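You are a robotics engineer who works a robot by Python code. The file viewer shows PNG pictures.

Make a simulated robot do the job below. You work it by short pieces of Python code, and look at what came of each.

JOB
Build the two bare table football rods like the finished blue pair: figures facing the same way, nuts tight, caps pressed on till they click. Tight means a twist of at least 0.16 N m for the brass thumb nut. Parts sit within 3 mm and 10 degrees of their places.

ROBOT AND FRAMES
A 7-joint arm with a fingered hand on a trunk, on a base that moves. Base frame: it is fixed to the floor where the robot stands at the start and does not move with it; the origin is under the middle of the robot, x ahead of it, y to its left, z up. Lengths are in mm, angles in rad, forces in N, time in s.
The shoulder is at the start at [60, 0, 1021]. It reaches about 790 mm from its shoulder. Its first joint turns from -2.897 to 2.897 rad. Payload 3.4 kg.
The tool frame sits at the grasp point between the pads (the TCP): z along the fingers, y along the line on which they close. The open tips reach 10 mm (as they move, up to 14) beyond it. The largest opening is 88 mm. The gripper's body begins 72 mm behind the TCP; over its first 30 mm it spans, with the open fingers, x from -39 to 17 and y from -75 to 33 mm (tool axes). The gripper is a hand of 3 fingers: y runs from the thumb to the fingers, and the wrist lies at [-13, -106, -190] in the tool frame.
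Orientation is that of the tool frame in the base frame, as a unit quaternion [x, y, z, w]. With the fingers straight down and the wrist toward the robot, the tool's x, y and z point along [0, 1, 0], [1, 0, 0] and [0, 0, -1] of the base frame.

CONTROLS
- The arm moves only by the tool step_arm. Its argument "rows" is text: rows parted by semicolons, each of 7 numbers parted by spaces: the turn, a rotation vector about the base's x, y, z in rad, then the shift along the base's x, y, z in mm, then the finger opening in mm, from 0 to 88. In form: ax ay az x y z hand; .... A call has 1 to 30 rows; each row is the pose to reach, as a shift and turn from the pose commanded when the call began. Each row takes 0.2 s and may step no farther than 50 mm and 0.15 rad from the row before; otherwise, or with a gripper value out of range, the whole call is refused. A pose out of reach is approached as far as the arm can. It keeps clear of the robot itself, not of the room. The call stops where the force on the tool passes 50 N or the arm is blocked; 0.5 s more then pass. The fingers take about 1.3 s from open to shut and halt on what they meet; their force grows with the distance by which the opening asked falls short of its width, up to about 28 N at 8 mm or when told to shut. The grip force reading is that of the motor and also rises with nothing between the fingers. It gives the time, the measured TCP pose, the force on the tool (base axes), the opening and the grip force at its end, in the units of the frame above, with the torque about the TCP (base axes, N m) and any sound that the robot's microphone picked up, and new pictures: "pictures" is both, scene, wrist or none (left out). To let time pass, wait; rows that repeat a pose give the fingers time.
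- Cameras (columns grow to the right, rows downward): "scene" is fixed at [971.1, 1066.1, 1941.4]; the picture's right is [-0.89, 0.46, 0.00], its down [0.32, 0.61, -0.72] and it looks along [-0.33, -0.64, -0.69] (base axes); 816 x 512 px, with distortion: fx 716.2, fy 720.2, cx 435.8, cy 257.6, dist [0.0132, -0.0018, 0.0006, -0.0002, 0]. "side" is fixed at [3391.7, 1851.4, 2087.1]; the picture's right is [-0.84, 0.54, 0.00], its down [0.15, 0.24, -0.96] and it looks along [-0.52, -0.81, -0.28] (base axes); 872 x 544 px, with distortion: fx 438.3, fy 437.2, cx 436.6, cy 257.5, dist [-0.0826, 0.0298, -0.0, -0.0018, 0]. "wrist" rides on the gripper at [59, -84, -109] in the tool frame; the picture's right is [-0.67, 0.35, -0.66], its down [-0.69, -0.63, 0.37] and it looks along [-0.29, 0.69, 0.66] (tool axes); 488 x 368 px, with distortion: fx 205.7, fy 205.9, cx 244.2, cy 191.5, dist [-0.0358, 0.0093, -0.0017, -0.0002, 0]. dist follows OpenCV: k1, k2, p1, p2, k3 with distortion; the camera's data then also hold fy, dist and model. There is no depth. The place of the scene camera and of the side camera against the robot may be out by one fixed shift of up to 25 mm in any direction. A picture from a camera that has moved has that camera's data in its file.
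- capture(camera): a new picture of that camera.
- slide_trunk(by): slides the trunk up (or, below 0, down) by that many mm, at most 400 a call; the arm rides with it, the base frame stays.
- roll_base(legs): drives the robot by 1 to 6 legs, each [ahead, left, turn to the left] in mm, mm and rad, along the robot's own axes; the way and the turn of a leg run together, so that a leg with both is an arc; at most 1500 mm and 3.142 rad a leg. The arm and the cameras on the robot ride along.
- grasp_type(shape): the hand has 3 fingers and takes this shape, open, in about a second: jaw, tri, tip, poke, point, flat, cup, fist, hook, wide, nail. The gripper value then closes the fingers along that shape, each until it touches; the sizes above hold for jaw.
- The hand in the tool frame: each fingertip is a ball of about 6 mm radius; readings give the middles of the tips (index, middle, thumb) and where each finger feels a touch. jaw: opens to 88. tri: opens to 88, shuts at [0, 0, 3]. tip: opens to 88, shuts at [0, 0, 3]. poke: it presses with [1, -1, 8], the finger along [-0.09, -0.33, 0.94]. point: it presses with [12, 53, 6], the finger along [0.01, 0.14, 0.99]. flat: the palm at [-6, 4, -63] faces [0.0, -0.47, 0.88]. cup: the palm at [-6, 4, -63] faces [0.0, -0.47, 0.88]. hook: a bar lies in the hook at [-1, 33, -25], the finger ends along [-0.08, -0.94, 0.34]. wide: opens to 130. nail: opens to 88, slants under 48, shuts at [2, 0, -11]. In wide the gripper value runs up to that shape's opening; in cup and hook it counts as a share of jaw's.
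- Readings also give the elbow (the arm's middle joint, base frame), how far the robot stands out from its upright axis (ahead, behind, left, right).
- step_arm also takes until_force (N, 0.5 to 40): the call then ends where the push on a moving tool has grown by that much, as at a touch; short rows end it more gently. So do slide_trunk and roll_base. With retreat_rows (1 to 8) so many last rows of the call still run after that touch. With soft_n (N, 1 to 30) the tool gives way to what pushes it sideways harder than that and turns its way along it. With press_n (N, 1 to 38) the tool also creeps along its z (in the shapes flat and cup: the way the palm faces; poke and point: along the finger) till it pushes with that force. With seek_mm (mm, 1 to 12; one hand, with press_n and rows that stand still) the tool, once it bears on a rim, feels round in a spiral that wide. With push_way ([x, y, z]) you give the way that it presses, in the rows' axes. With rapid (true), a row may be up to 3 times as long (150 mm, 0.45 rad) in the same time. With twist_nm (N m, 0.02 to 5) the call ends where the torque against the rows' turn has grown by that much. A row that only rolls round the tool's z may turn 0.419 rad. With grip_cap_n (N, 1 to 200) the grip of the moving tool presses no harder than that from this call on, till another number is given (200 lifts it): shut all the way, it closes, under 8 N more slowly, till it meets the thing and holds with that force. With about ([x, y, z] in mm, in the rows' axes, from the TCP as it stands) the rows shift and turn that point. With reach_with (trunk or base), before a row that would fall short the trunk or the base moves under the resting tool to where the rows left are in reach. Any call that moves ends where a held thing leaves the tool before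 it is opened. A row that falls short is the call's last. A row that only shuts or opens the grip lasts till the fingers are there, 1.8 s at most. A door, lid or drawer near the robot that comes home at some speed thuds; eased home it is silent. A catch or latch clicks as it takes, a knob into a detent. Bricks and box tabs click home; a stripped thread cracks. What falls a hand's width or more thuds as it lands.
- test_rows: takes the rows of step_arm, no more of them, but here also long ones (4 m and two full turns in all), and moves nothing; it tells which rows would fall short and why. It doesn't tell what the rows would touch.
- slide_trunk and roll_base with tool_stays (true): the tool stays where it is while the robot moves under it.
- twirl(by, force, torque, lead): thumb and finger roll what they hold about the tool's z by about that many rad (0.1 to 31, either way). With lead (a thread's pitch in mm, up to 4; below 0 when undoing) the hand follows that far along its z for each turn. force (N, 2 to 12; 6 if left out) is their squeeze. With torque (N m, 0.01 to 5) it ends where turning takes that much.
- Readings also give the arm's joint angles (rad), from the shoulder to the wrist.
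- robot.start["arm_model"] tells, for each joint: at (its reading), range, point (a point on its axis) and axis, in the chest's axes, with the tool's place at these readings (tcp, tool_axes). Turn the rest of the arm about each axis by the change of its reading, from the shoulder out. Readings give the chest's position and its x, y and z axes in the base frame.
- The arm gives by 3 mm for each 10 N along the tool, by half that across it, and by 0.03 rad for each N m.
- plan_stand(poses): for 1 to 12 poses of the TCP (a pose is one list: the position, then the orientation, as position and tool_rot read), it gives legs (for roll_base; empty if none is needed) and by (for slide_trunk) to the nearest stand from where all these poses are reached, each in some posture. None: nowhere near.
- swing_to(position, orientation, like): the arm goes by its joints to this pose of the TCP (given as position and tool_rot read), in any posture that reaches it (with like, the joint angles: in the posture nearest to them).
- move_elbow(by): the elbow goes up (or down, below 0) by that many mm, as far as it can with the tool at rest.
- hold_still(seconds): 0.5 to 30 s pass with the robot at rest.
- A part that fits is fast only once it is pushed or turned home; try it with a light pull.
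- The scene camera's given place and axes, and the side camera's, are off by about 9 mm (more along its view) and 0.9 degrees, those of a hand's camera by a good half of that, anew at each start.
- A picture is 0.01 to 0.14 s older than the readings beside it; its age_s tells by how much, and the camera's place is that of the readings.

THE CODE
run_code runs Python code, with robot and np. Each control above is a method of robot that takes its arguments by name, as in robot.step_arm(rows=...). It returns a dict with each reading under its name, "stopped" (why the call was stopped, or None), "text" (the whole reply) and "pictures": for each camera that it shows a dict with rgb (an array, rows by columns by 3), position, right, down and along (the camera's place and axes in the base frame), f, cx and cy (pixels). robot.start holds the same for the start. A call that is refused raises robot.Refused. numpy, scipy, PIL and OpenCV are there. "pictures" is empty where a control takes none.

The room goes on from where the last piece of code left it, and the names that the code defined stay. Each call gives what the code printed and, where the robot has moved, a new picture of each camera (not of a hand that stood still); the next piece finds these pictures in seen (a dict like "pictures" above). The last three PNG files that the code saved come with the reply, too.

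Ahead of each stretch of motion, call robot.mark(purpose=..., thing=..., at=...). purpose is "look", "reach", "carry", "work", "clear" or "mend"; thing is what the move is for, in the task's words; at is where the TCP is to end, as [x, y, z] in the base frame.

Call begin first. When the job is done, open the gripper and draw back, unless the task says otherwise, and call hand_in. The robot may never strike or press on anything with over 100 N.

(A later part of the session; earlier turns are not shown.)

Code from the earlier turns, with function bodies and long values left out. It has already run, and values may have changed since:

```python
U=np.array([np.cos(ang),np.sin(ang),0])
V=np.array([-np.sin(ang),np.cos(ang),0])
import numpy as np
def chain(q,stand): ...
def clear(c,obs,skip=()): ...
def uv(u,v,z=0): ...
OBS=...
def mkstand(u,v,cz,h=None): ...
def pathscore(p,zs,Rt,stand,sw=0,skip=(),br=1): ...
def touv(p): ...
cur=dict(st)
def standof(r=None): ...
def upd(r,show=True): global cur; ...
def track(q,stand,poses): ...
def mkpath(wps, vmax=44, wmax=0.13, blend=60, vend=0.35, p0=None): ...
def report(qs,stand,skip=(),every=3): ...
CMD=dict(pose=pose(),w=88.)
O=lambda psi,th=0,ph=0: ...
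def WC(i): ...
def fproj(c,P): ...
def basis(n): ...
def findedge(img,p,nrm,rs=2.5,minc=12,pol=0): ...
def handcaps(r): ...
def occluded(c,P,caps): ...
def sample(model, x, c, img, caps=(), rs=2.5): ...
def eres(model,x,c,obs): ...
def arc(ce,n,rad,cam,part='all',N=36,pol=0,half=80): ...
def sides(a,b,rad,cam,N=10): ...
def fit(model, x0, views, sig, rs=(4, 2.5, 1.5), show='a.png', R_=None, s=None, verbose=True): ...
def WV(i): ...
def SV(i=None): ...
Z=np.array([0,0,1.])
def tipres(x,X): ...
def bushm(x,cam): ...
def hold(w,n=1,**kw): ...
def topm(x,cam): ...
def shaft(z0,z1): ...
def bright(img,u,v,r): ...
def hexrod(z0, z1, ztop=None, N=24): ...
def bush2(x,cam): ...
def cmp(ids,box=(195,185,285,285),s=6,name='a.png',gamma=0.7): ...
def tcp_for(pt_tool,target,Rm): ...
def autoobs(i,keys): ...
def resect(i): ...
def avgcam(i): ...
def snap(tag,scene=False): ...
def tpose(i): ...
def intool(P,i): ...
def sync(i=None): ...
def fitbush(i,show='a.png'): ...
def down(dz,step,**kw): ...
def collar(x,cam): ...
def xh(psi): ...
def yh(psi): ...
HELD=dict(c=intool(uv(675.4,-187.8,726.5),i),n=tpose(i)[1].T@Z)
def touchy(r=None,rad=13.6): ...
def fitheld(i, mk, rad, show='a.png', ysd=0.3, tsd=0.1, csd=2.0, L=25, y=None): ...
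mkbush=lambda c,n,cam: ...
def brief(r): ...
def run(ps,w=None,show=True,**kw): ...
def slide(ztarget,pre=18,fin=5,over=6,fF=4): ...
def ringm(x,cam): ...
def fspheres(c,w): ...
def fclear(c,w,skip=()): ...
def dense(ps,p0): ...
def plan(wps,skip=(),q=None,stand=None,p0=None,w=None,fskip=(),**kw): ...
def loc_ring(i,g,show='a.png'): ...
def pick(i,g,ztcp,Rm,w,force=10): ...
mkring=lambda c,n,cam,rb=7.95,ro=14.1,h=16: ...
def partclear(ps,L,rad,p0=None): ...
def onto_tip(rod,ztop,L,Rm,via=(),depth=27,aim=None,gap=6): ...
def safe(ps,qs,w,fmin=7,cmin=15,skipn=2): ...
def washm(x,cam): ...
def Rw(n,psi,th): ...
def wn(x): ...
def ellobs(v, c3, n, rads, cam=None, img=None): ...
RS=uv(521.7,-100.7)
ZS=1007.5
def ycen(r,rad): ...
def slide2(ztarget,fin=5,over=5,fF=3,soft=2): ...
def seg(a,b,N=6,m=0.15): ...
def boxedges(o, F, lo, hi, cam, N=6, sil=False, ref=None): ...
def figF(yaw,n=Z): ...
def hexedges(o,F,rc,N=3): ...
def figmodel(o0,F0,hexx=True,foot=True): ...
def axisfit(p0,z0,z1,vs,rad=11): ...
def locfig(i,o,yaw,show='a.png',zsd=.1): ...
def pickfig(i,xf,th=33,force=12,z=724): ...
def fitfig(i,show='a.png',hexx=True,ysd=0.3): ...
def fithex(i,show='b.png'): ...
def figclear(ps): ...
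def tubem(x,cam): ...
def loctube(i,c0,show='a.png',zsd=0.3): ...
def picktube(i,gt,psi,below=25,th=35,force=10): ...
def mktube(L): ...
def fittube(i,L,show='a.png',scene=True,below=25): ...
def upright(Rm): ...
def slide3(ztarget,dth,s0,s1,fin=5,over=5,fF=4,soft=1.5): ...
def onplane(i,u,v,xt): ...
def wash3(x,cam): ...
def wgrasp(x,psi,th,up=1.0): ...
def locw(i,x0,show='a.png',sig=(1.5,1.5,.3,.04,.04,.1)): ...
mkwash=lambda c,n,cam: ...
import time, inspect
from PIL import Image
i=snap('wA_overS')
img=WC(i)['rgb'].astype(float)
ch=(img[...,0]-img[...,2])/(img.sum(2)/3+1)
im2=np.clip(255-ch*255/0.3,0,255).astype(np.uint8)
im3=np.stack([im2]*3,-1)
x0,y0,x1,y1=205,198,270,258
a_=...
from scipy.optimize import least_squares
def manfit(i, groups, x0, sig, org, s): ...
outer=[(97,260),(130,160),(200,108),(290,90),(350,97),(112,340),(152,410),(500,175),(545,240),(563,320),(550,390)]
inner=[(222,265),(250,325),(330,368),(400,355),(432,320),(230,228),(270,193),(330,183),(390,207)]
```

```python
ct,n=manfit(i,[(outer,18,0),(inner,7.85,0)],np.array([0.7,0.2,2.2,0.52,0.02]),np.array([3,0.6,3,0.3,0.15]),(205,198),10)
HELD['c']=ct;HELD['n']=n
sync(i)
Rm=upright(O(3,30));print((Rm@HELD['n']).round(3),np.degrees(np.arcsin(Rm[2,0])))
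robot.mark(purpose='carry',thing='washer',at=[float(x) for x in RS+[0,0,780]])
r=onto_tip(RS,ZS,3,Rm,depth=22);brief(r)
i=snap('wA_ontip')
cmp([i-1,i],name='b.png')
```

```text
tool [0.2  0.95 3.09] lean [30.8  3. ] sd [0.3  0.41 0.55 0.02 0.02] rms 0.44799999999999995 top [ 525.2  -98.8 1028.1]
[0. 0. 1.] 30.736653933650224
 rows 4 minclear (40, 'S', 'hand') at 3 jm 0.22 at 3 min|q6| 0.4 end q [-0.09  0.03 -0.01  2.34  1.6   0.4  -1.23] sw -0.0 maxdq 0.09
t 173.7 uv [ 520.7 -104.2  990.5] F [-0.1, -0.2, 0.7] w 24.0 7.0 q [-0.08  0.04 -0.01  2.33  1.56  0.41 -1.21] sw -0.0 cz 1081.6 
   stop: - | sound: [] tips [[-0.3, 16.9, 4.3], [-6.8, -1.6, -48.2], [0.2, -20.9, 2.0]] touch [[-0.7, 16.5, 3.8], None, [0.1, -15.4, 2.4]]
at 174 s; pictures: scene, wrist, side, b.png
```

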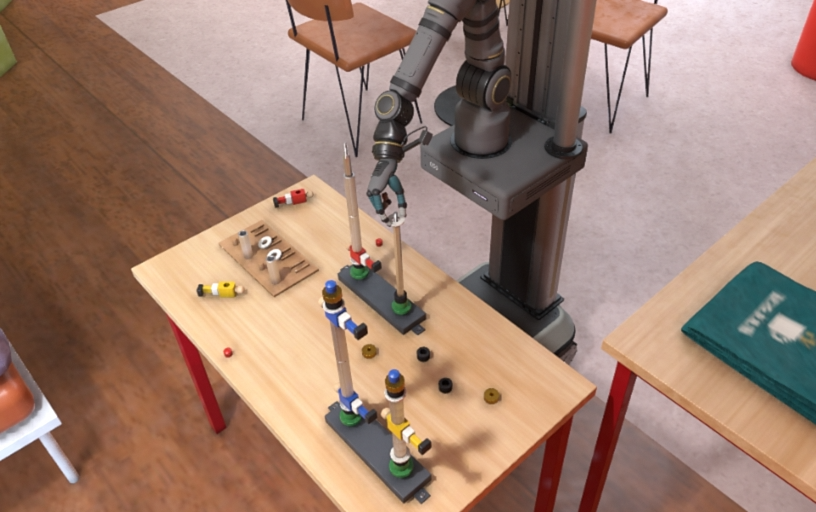

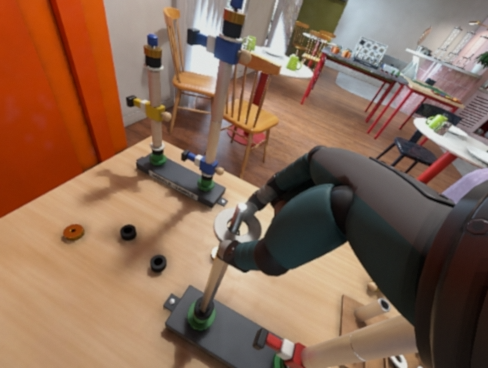

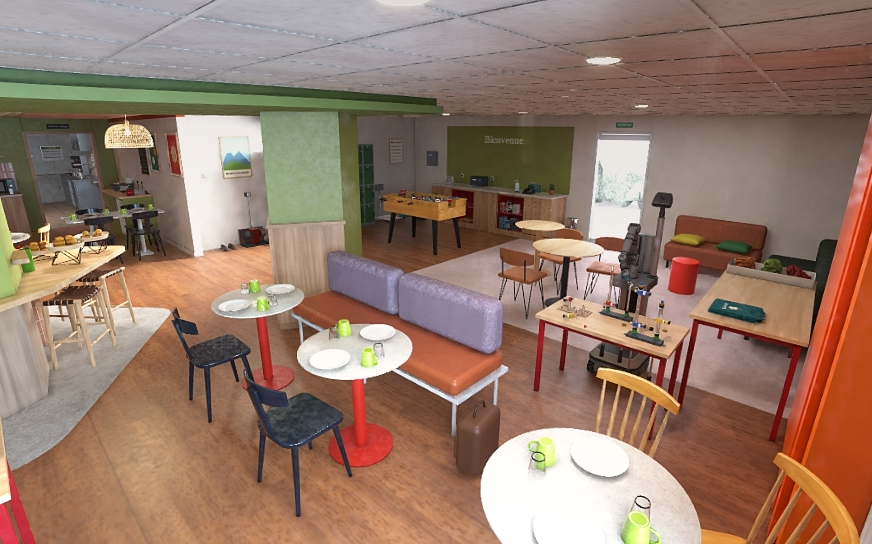

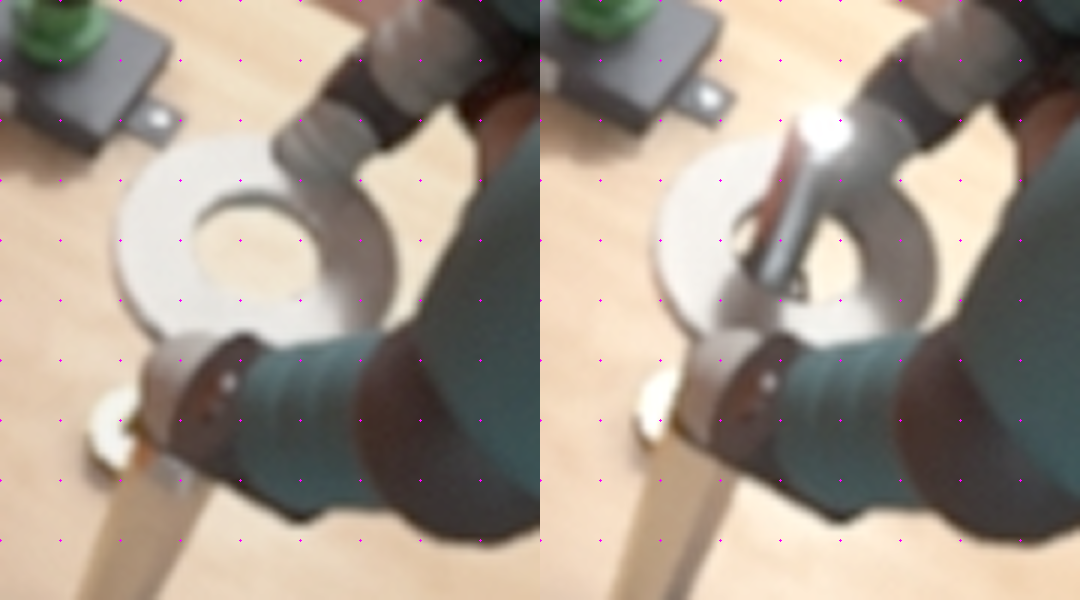

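```python
sync(i);p,Rm=CMD['pose'];a=tcp_for(HELD['c']-1.5*HELD['n'],RS,Rm);print(touv(p),touv(a))
ps=[(np.r_[a[:2],p[2]-d],Rm) for d in (6,12,17,22,27)]
r=run(ps,until_force=4,soft_n=1.5);brief(r)
i=snap('wA_onhex')
cmp([i-1,i],name='b.png')
```

```text
[ 520.2 -104.9  990.4] [ 520.8 -102.5    4. ]
t 175.3 uv [ 521.1 -100.3  963.2] F [0.1, -1.3, -0.3] w 24.0 7.0 q [-0.09  0.12 -0.    2.35  1.79  0.41 -1.45] sw -0.0 cz 1081.6 
   stop: - | sound: [] tips [[-0.3, 16.9, 4.3], [-6.8, -1.6, -48.2], [0.2, -20.9, 2.0]] touch [[0.0, 16.2, 4.8], None, [0.2, -15.7, 1.7]]
at 175 s; pictures: scene, wrist, side, b.png
```

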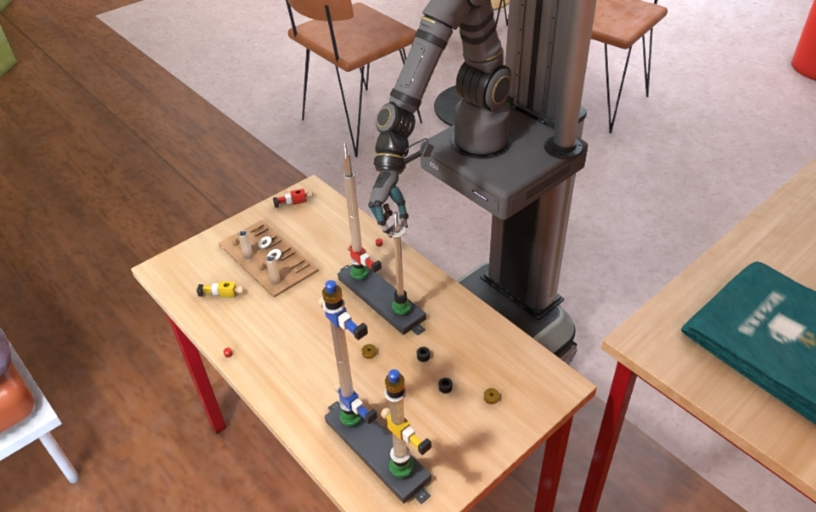

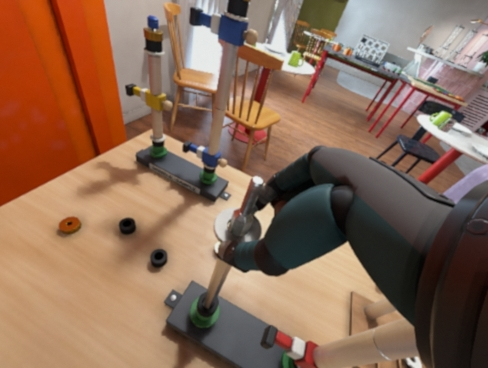

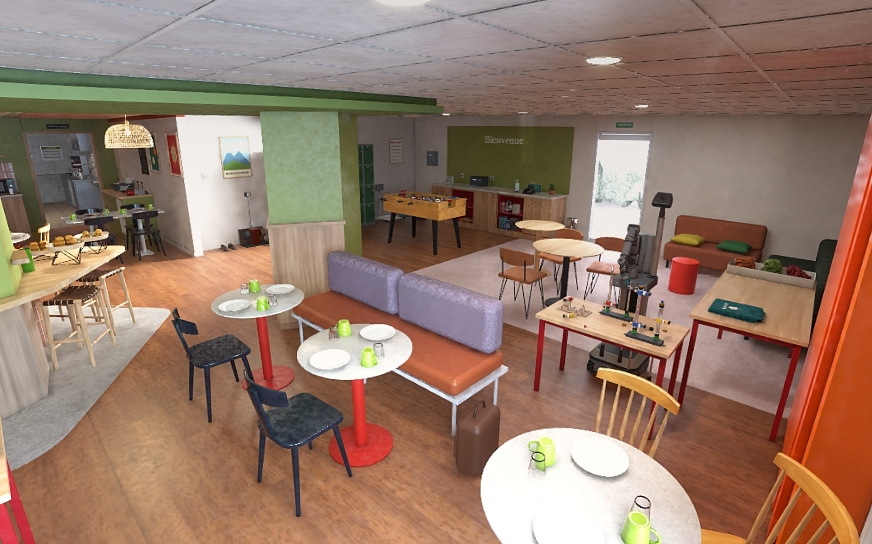

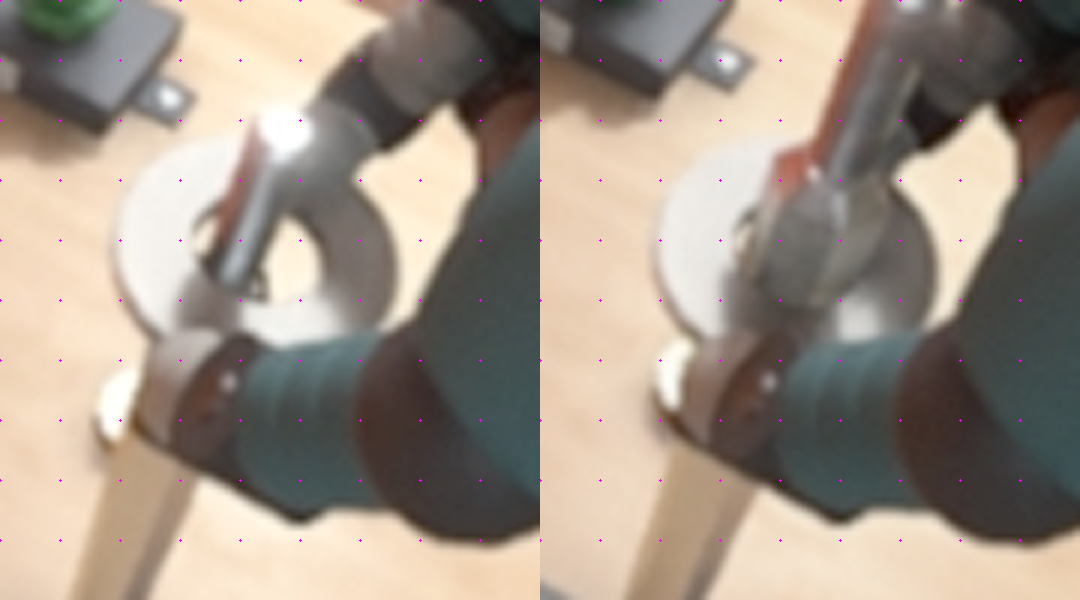

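```python
p,Rm=CMD['pose'];print(touv(p),touv(tpose(i)[0]))
tgt=np.r_[(p-0.7*V)[:2],782.5]
ps=mkpath([(tgt,Rm)],vmax=32,p0=CMD['pose']);qs=track(np.array(cur['joint angles']),standof(),ps);print(report(qs,standof()))
r=run(ps,soft_n=1.5);brief(r)
i=snap('wA_seat')
cmp([i-1,i],name='b.png')
```

```text
[ 520.8 -102.5  963.4] [ 521.7 -101.   963.3]
 rows 8 minclear (16, 'S', 'hand') at 0 jm 0.2 at 1 min|q6| 0.43 end q [-0.17  0.8  -0.08  2.21  2.51  0.78 -2.23] sw -0.07 maxdq 0.2
(16, 0.20499983984528125)
t 177.5 uv [ 521.2 -101.5  783.1] F [-0.1, -0.2, 0.1] w 24.0 7.3 q [-0.19  0.81 -0.1   2.2   2.51  0.78 -2.21] sw -0.08 cz 1082.8 
   stop: - | sound: [] tips [[-0.3, 16.9, 4.3], [-6.8, -1.6, -48.2], [0.6, -20.3, 1.7]] touch [[0.2, 16.9, 4.3], None, [-0.1, -17.1, 2.7]]
at 177 s; pictures: scene, wrist, side, b.png
```

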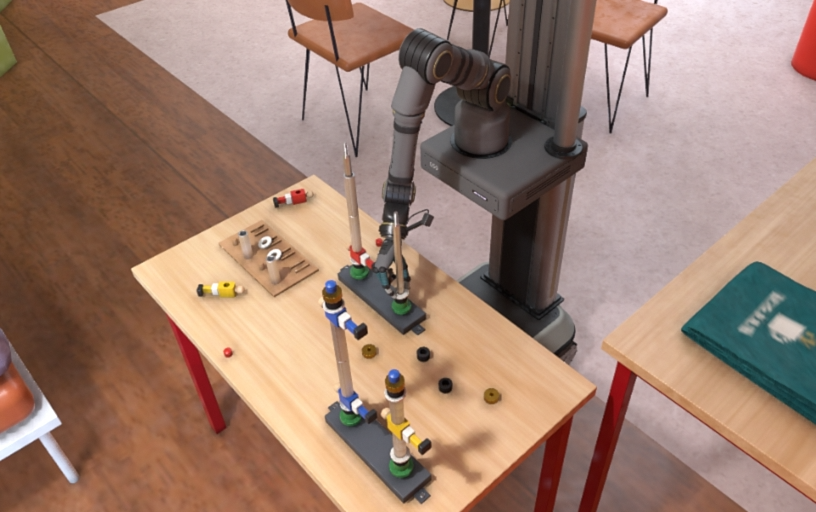

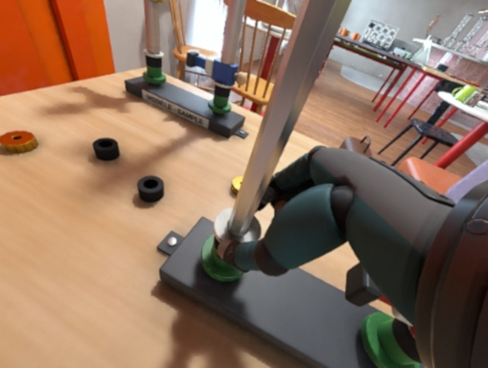

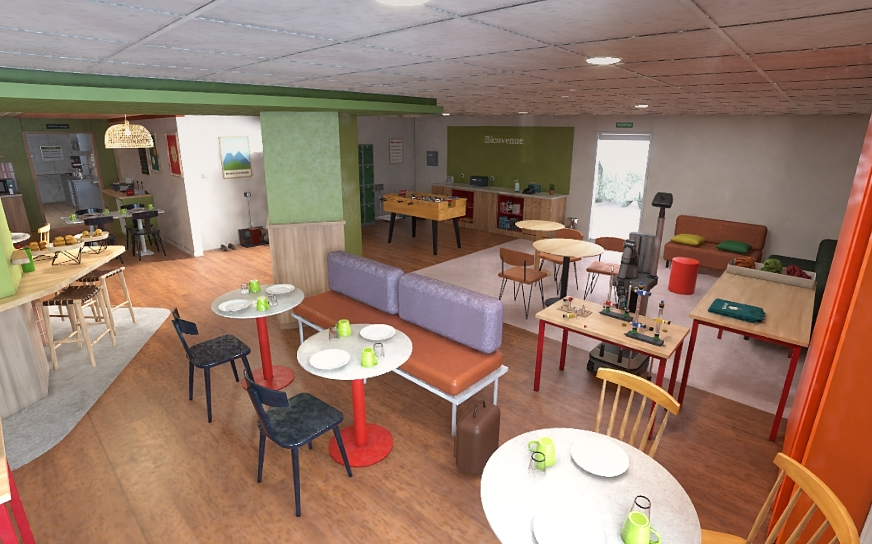

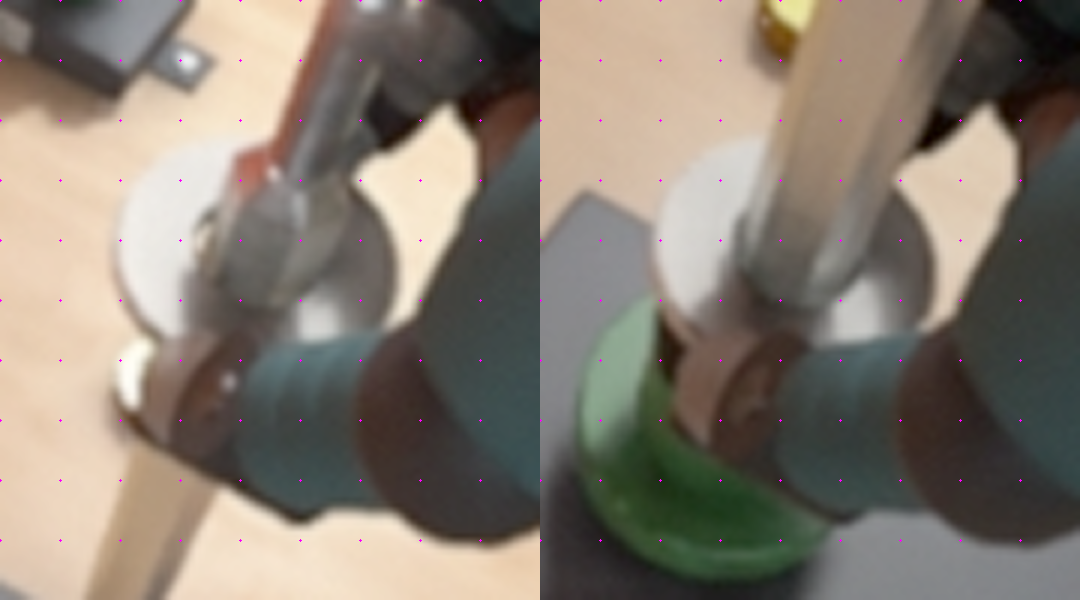

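```python
Y=uv(768.4,-435.7,724)
res=[]
t0=time.time()
for u,v in [(130,-240),(130,-340),(130,-440),(130,-540),(170,-335),(200,-335),(240,-335),(200,-280),(240,-280),(200,-200),(240,-200),(240,-130)]:
    for cz in (1081,1000):
        st=mkstand(u,v,cz)
        out=[]
        for sw in (-1.0,-0.7,-0.35,0,0.35,0.7,1.0):
            for br in (1,-1):
                m,c=pathscore(Y,[800,724],O(-133,33),st,sw,skip=('tA',),br=br)
                if m>0.08 and c>15:out.append((sw,br,round(m,2),c))
        o2=[]
        for sw in (-0.7,-0.35,0,0.35,0.7):
            for br in (1,-1):
                m,c=pathscore(RS,[1045,960,878],O(0,33),st,sw,skip=('S',),br=br)
                if m>0.08 and c>15:o2.append((sw,br,round(m,2),c))
        print(u,v,cz,out,'| S',o2)
print(time.time()-t0)
```

```text
130 -240 1081 [] | S []
130 -240 1000 [] | S []
130 -340 1081 [] | S [(-0.7, 1, 0.1, 43), (-0.7, -1, 0.1, 43), (-0.35, 1, 0.1, 43), (-0.35, -1, 0.1, 43), (0.7, 1, 0.1, 43), (0.7, -1, 0.1, 43)]
130 -340 1000 [] | S [(-0.7, 1, 0.1, 43), (-0.35, 1, 0.1, 43), (0.7, 1, 0.1, 43), (0.7, -1, 0.1, 43)]
130 -440 1081 [] | S [(-0.7, 1, np.float64(0.24), 43), (0.35, -1, np.float64(0.22), 43), (0.7, 1, 0.17, 43), (0.7, -1, 0.35, 43)]
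130 -440 1000 [] | S [(-0.7, 1, np.float64(0.24), 43), (0.35, 1, np.float64(0.22), 43), (0.35, -1, np.float64(0.22), 43), (0.7, 1, 0.35, 43), (0.7, -1, 0.35, 43)]
130 -540 1081 [] | S [(0.35, -1, np.float64(0.31), 43), (0.7, 1, 0.3, 43), (0.7, -1, np.float64(0.55), 43)]
130 -540 1000 [] | S [(0.35, 1, np.float64(0.31), 43), (0.35, -1, np.float64(0.31), 43), (0.7, 1, 0.56, 43), (0.7, -1, np.float64(0.56), 43)]
170 -335 1081 [] | S []
170 -335 1000 [(0.35, -1, np.float64(0.41), 22), (0.7, -1, 0.37, 49), (1.0, -1, 0.23, 68)] | S []
200 -335 1081 [(0.35, -1, np.float64(0.45), 25), (0.7, -1, np.float64(0.45), 56), (1.0, -1, 0.32, 73)] | S []
200 -335 1000 [(0.35, -1, 0.56, 36), (0.7, -1, 0.38, 71), (1.0, -1, 0.21, 80)] | S []
240 -335 1081 [(0.35, 1, 0.08, 43), (0.35, -1, 0.69, 43), (0.7, 1, 0.12, 80), (0.7, -1, 0.48, 80), (1.0, 1, 0.11, 80), (1.0, -1, 0.3, 80)] | S []
240 -335 1000 [(0.35, -1, 0.6, 49), (0.7, -1, 0.39, 80), (1.0, -1, 0.2, 80)] | S []
200 -280 1081 [(0.7, -1, np.float64(0.48), 32), (1.0, -1, 0.37, 51)] | S []
200 -280 1000 [(0.7, -1, 0.44, 49), (1.0, -1, 0.27, 70)] | S []
240 -280 1081 [(-1.0, 1, 0.32, 19), (0.35, -1, 0.73, 17), (0.7, -1, 0.53, 53), (1.0, -1, 0.35, 80)] | S []
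240 -280 1000 [(0.35, -1, 0.67, 21), (0.7, -1, 0.45, 67), (1.0, -1, 0.26, 80)] | S []
200 -200 1081 [] | S []
200 -200 1000 [(1.0, -1, 0.37, 28)] | S []
240 -200 1081 [(-0.7, 1, 0.17, 30), (1.0, -1, 0.44, 36)] | S []
240 -200 1000 [(0.7, -1, 0.54, 25), (1.0, -1, 0.35, 52)] | S []
240 -130 1081 [(-0.7, 1, 0.25, 22), (-0.35, -1, 0.47, 21)] | S []
240 -130 1000 [(-0.35, 1, 0.14, 28), (-0.35, -1, 0.4, 28)] | S []
1.2423887252807617
at 177 s; pictures: none, as the robot has not moved
```

```python
p,Rm=CMD['pose']
tAtop=uv(669.6,-386.2,782.8)
ex=p-46*xh(3)-8*U+6*Z
wps=[(ex,O(0,30)),(uv(522,-150,900),O(0,30)),(uv(540,-160,1090),O(0,30)),(uv(600,-245,1140),O(-5,32)),(uv(655,-360,1020),O(-10,35)),(tAtop+[0,0,28],O(-10,35))]
ps,qs=plan(wps,w=44,blend=35)
print([clear(chain(q,standof()),OBS)[0] for q in qs])
```

```text
rows 21 minclear (9, 'L', 'wrist') at 5 jm 0.21 at 3 min|q6| 0.47 end q [ 0.46  1.11 -0.11  1.31  1.46  0.77 -1.26] sw -0.1 maxdq 0.35
   fingers (12, 'S') at 0 [17, 25, 36, 38, 42, 43, 48, 50, 50, 39, 47, 53, 71, 99, 124, 136, 141, 99, 58, 33, 22]
[29, 19, 17, 14, 14, 9, 11, 30, 48, 65, 88, 92, 98, 92, 96, 98, 103, 107, 112, 87, 74]
at 177 s; pictures: none, as the robot has not moved
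```

```python
wps=[(p-42*xh(3)-6*U+8*Z,O(2,27)),(uv(520,-146,880),O(2,15)),(uv(535,-152,1085),O(0,18)),(uv(600,-245,1135),O(-5,28)),(uv(655,-360,1020),O(-10,35)),(tAtop+[0,0,28],O(-10,35))]
ps,qs=plan(wps,w=44,blend=35)
print([clear(chain(q,standof()),OBS)[0] for q in qs])
safe(ps,qs,44)
robot.mark(purpose='clear',thing='washer',at=[float(x) for x in wps[0][0]])
r=hold(44);brief(r)
i=snap('wA_released');cmp([i-1,i],name='b.png')
```

```text
rows 21 minclear (23, 'Ltube', 'wrist') at 1 jm 0.22 at 3 min|q6| 0.18 end q [ 0.47  1.11 -0.1   1.31  1.45  0.77 -1.26] sw -0.09 maxdq 0.74
   fingers (12, 'S') at 0 [17, 31, 32, 34, 37, 40, 45, 68, 56, 38, 44, 51, 72, 100, 124, 136, 140, 98, 57, 32, 22]
[29, 23, 29, 31, 31, 28, 37, 53, 59, 67, 85, 89, 96, 90, 96, 98, 104, 107, 112, 86, 74]
t 179.1 uv [ 521.3 -101.5  783.3] F [-0.8, 0.2, 0.7] w 43.6 0.0 q [-0.19  0.81 -0.1   2.21  2.51  0.78 -2.21] sw -0.08 cz 1082.8 
   stop: - | sound: [] tips [[-0.2, 27.5, 3.2], [-7.0, -3.0, -40.3], [0.5, -29.1, 2.1]] touch None
at 179 s; pictures: scene, wrist, side, b.png
```

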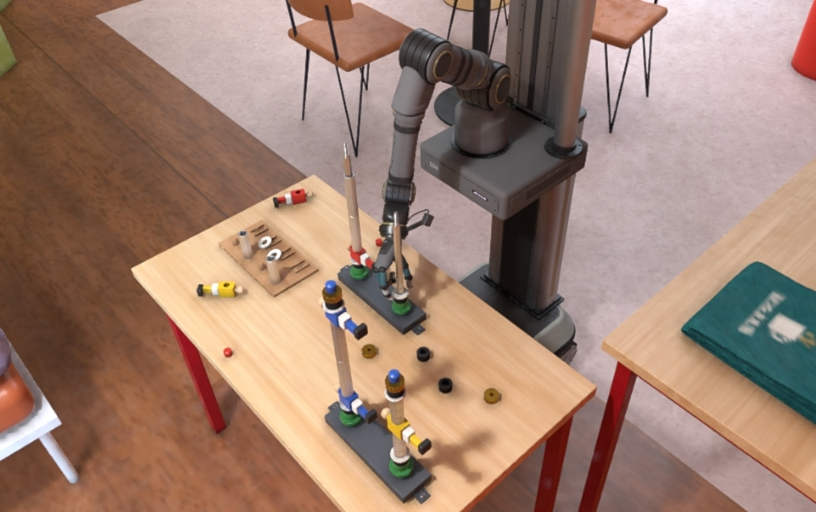

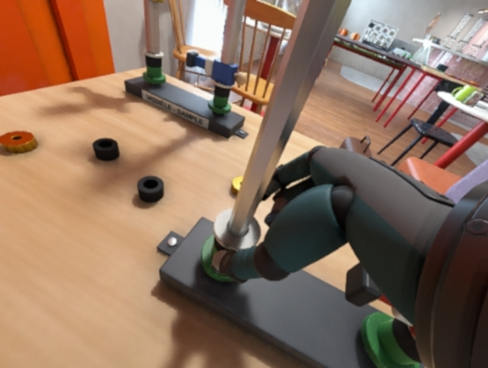

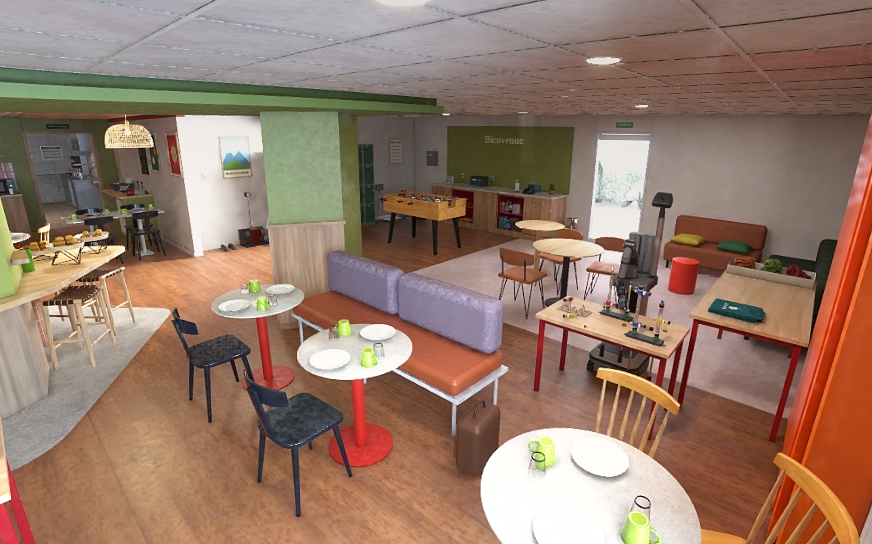

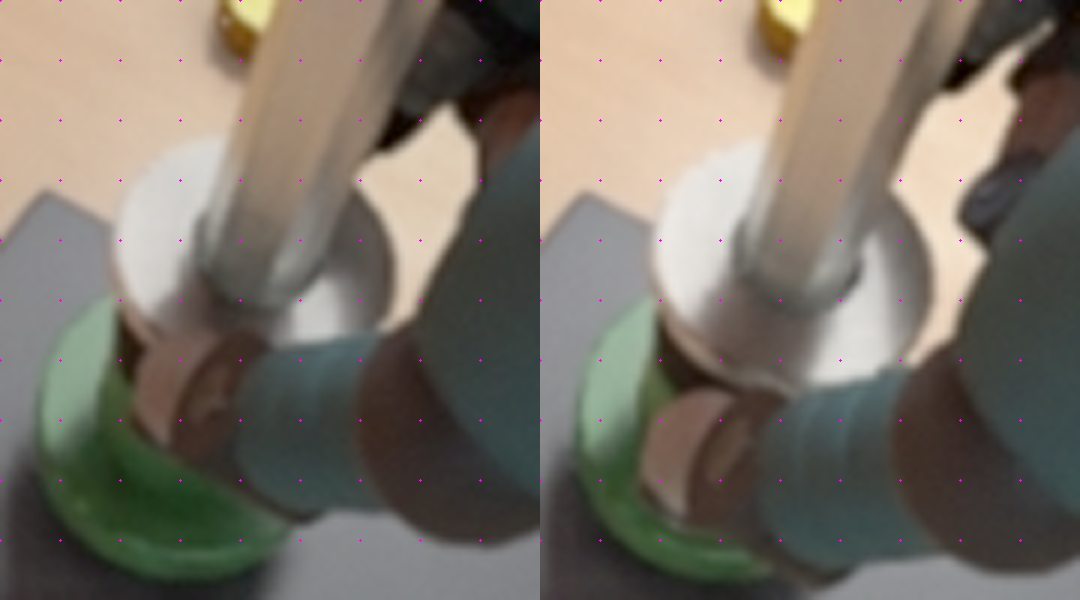

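```python
OBS['Sstack']=(RS+[0,0,735],RS+[0,0,764],16)
wps=[(p-42*xh(3)-6*U+8*Z,O(2,27)),(uv(518,-144,880),O(2,23)),(uv(528,-148,1085),O(0,24)),(uv(600,-245,1135),O(-5,30)),(uv(655,-360,1020),O(-10,35)),(tAtop+[0,0,28],O(-10,35))]
ps,qs=plan(wps,w=44,blend=35)
print([clear(chain(q,standof()),OBS)[0] for q in qs])
safe(ps,qs,44)
r=run(ps[:8],w=44,show=False) if False else None
robot.mark(purpose='reach',thing='short tube',at=[float(x) for x in tAtop-25*Z])
r=run(ps,w=44)
upd(robot.grasp_type(shape='jaw'));CMD['w']=88
i=snap('tA_hover')
xt=loctube(i,tAtop)
```

```text
rows 21 minclear (21, 'Ltube', 'wrist') at 1 jm 0.21 at 3 min|q6| 0.33 end q [ 0.47  1.11 -0.09  1.31  1.44  0.76 -1.26] sw -0.08 maxdq 0.47
   fingers (11, 'Sstack') at 0 [17, 30, 30, 31, 33, 35, 45, 68, 56, 38, 43, 51, 70, 99, 124, 136, 141, 99, 58, 33, 22]
[29, 21, 23, 23, 26, 24, 34, 50, 55, 64, 84, 89, 95, 90, 96, 98, 103, 107, 112, 87, 74]
t 184.3 uv [ 668.2 -384.8  810.3] F [-0.7, 0.1, 0.6] w 43.6 0.1 q [ 0.49  1.11 -0.06  1.31  1.43  0.74 -1.26] sw -0.06 cz 1082.6 
t 185.2 stop None uv [ 671.2 -383.6  810.8] F [0.5, -0.7, 0.3] w 84.6 0.0 q [ 0.49  1.11 -0.06  1.31  1.43  0.74 -1.26] sw -0.06 cz 1082.6
 fit rms [0.27] sd [0.21 0.12 0.29]
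[ 669.3 -386.3  782.8] tcp [ 670.6 -385.   811.3]
at 185 s; pictures: scene, wrist, side, a.png
```

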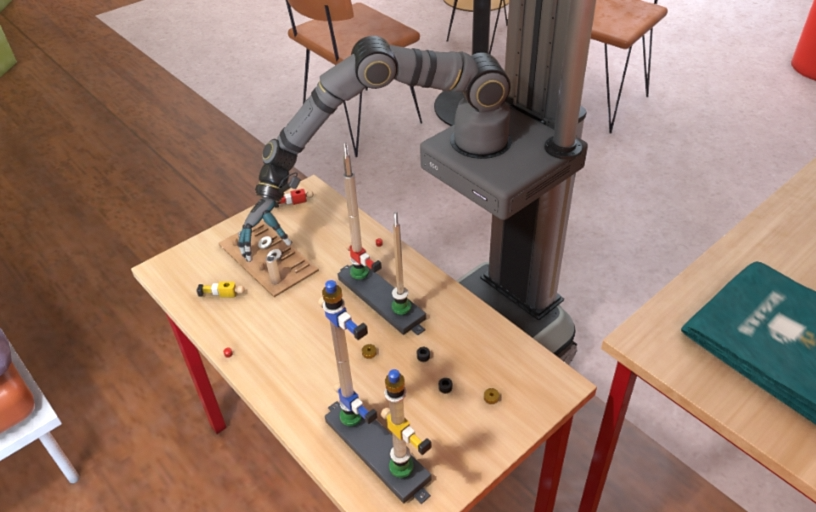

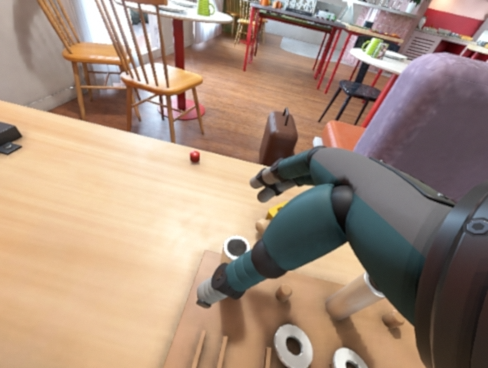

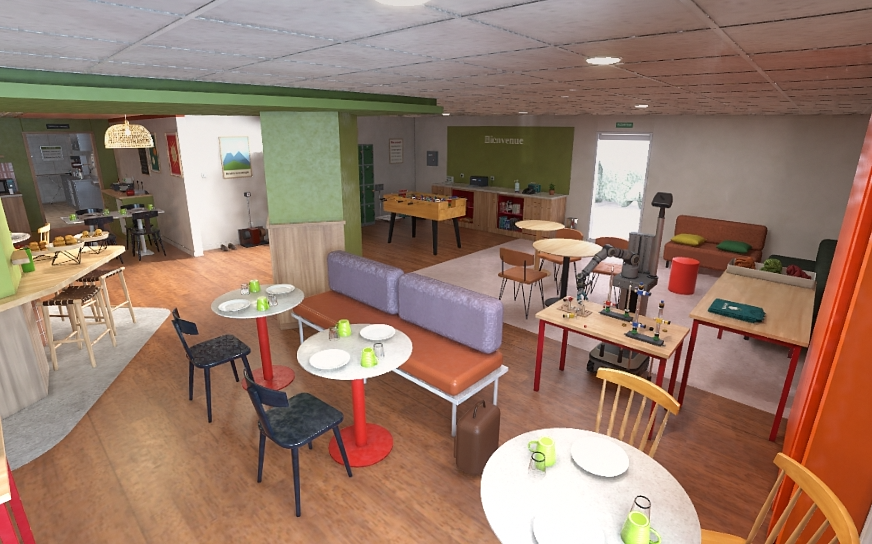

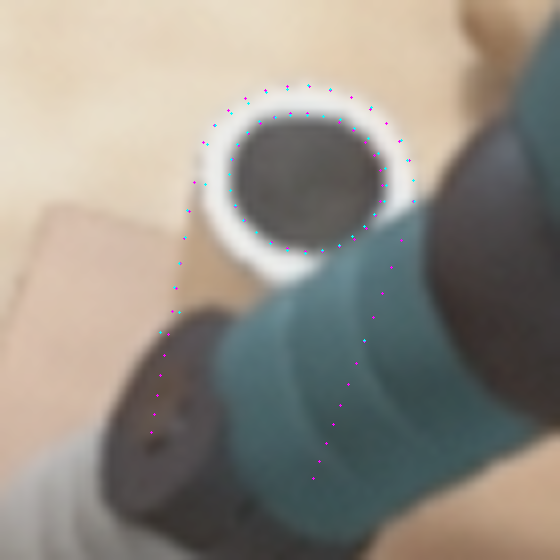

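```python
j=picktube(i,np.array(xt[:3]),-10)
print(HELD)
OBS.pop('tA')
p,Rm=CMD['pose']
RSh=O(0,35)
a=tcp_for(HELD['c']-75*HELD['n'],RS+[0,0,ZS+20],RSh)
wps=[(p+[0,0,60],Rm),(uv(650,-370,1020),O(-10,35)),(uv(610,-290,1140),O(-5,35)),(uv(560,-170,1140),O(0,35)),(a,RSh)]
ps,qs=plan(wps,w=22,blend=35);partclear(ps,75,11)
```

```text
t 186.9 uv [ 670.8 -385.1  756.8] F [0.6, -0.4, -0.6] w 33.9 0.1 q [ 0.5   1.28 -0.04  1.18  1.44  0.73 -1.3 ] sw -0.04 cz 1082.6 
t 188.3 uv [ 670.8 -385.1  756.8] F [-0.1, -0.1, 0.5] w 17.1 10.0 q [ 0.5   1.28 -0.04  1.18  1.44  0.73 -1.3 ] sw -0.04 cz 1082.6 
   tips [[4.9, 12.4, 2.5], [-8.7, 13.4, 2.8], [1.0, -14.8, 1.9]] touch [[3.4, 8.4, 2.8], [-8.8, 8.7, 3.2], [-0.6, -11.7, 2.4]]
{'c': array([ 14.90183287,  -1.04983766, -21.56464381]), 'n': array([ 0.57347758, -0.00477174, -0.81920735])}
 rows 17 minclear (66, 'tC', 'hand') at 0 jm 0.35 at 16 min|q6| 0.52 end q [-0.06 -0.14  0.01  2.22  1.01  0.52 -0.49] sw -0.0 maxdq 0.13
   fingers (55, 'L') at 11 [73, 95, 119, 149, 153, 148, 138, 119, 96, 80, 65, 55, 64, 79, 87, 66, 55]
   part [97, 98, 104, 124, 153, 158, 147, 127, 107, 86, 62, 47, 55, 78, 46, 26, 17] min 17
at 188 s; pictures: scene, wrist, side
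```

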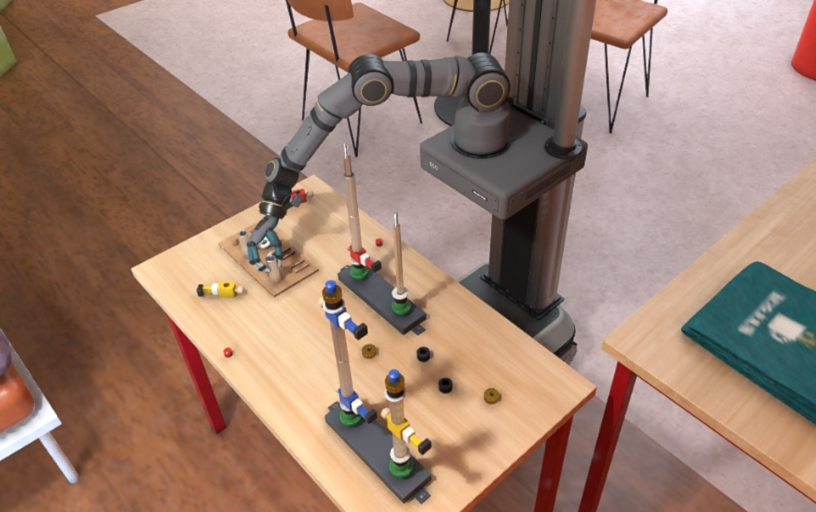

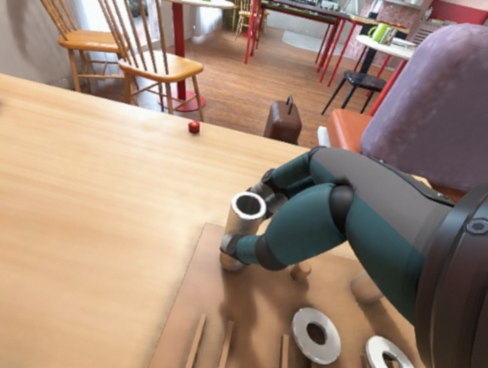

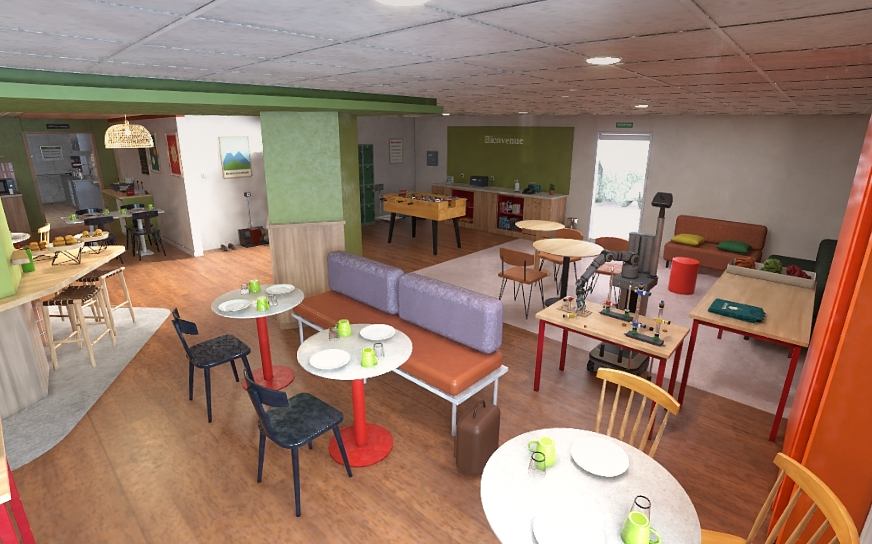

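```python
HELD['m']=HELD['c']-25*HELD['n']
safe(ps,qs,22)
robot.mark(purpose='carry',thing='short tube',at=[float(x) for x in RS+[0,0,829]])
r=run(ps);brief(r)
i=snap('tA_overS',scene=True)
fittube(i,75)
```

```text
t 193.0 uv [ 521.9  -99.8 1076.3] F [0.0, 0.2, -0.1] w 16.2 10.0 q [-0.05 -0.14  0.02  2.21  1.    0.52 -0.48] sw -0.0 cz 1081.7 
   stop: - | sound: [] tips [[4.9, 12.4, 2.5], [-8.7, 13.4, 2.8], [1.0, -14.8, 1.9]] touch [[3.7, 8.9, 1.3], [-8.1, 9.1, 4.0], [0.2, -11.2, 2.5]]
ytouch -0.81 top [ 521.2 -105.5 1101.3] bottom [ 520.1  -94.9 1027. ] mid [-1.58 -0.69 -1.37] lean [26.8  0.6] tcp [ 521.5  -99.8 1076.3] [ 1.  -0.  -0.6  8.1 11.2 11.3 11.1]
at 193 s; pictures: scene, wrist, side, a.png
```

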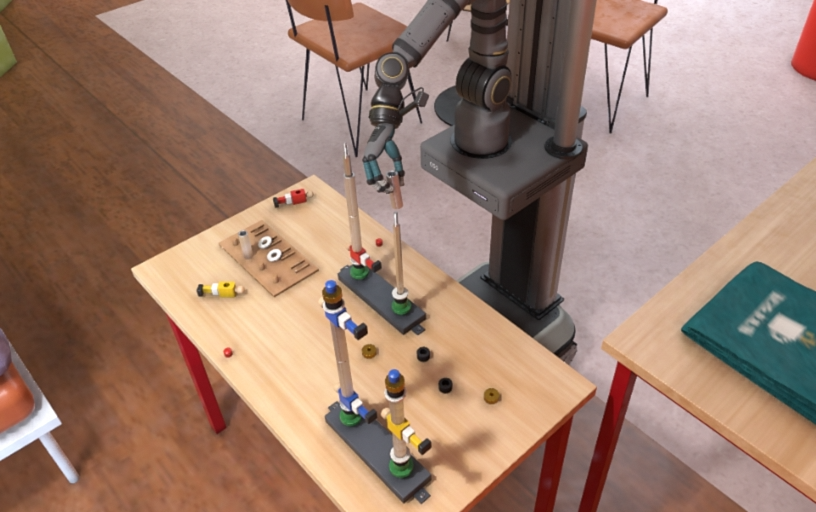

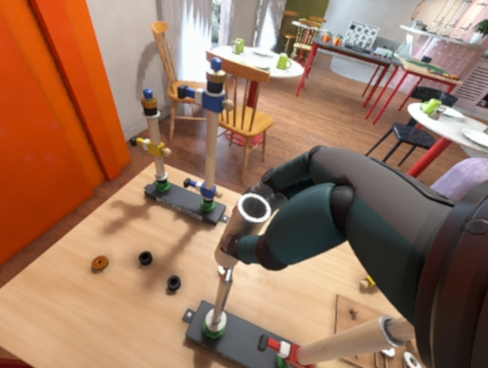

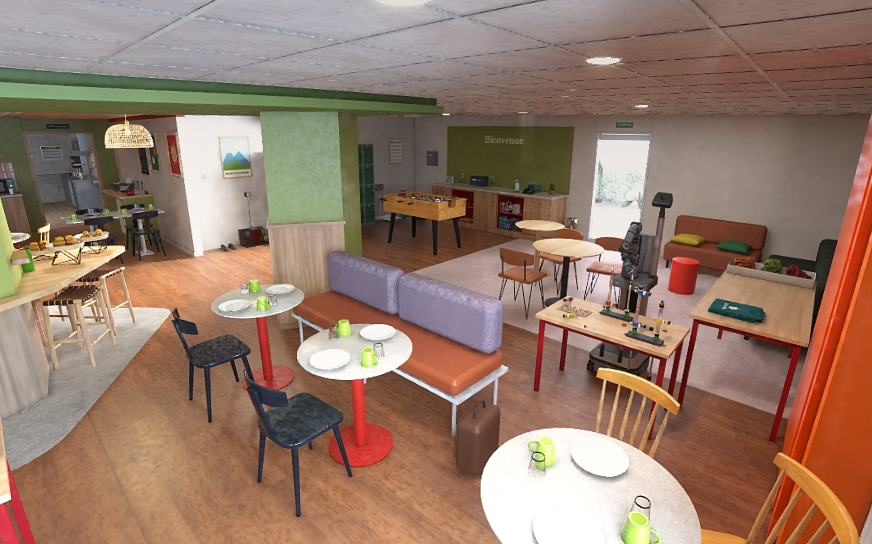

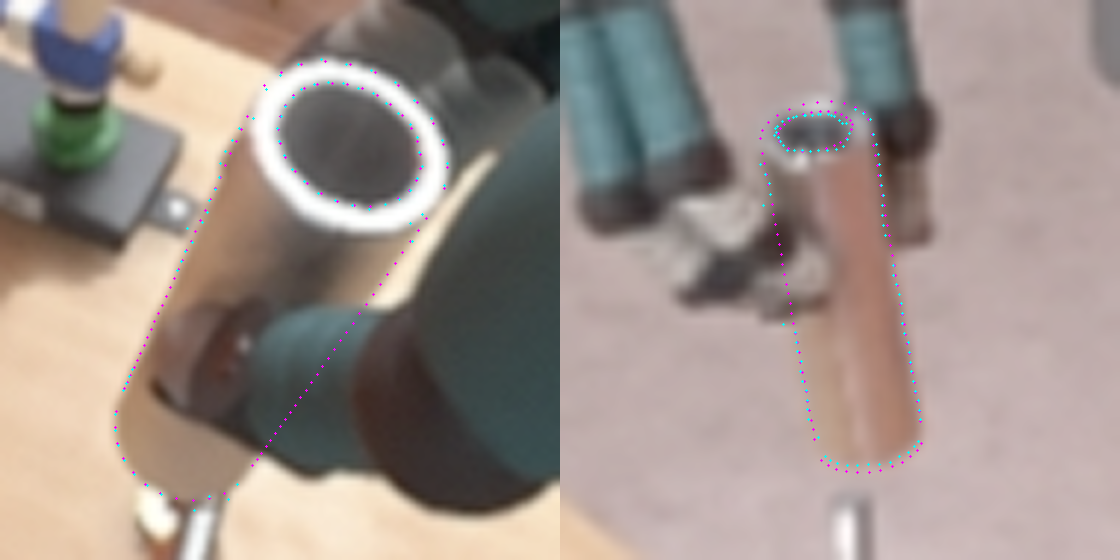

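```python
sync(i);Rm=upright(O(0,27))
r=onto_tip(RS,ZS,75,Rm,depth=24);brief(r)
i=snap('tA_ontip',scene=True);fittube(i,75)
```

```text
rows 5 minclear (67, 'L', 'wrist') at 4 jm 0.31 at 4 min|q6| 0.34 end q [-0.08 -0.08  0.08  2.26  0.92  0.34 -0.47] sw -0.01 maxdq 0.14
t 194.5 uv [ 521.9  -99.3 1032.8] F [0.2, 0.0, -1.2] w 16.1 9.4 q [-0.08 -0.08  0.07  2.26  0.94  0.35 -0.49] sw -0.01 cz 1081.7 
   stop: - | sound: [] tips [[4.9, 12.4, 2.5], [-8.7, 13.4, 2.8], [1.0, -14.8, 1.9]] touch [[4.8, 9.0, 1.2], [-7.7, 8.7, 4.3], [-0.1, -10.8, 2.0]]
ytouch -0.61 top [ 522.7 -101.2 1058.2] bottom [ 521.  -102.2  983.2] mid [-1.4  -0.42 -1.22] lean [27.5  2. ] tcp [ 522.6  -99.7 1032.8] [ 1.1  0.1 -0.6  8.1 11.2 11.4 11.1]
at 195 s; pictures: scene, wrist, side, a.png
```

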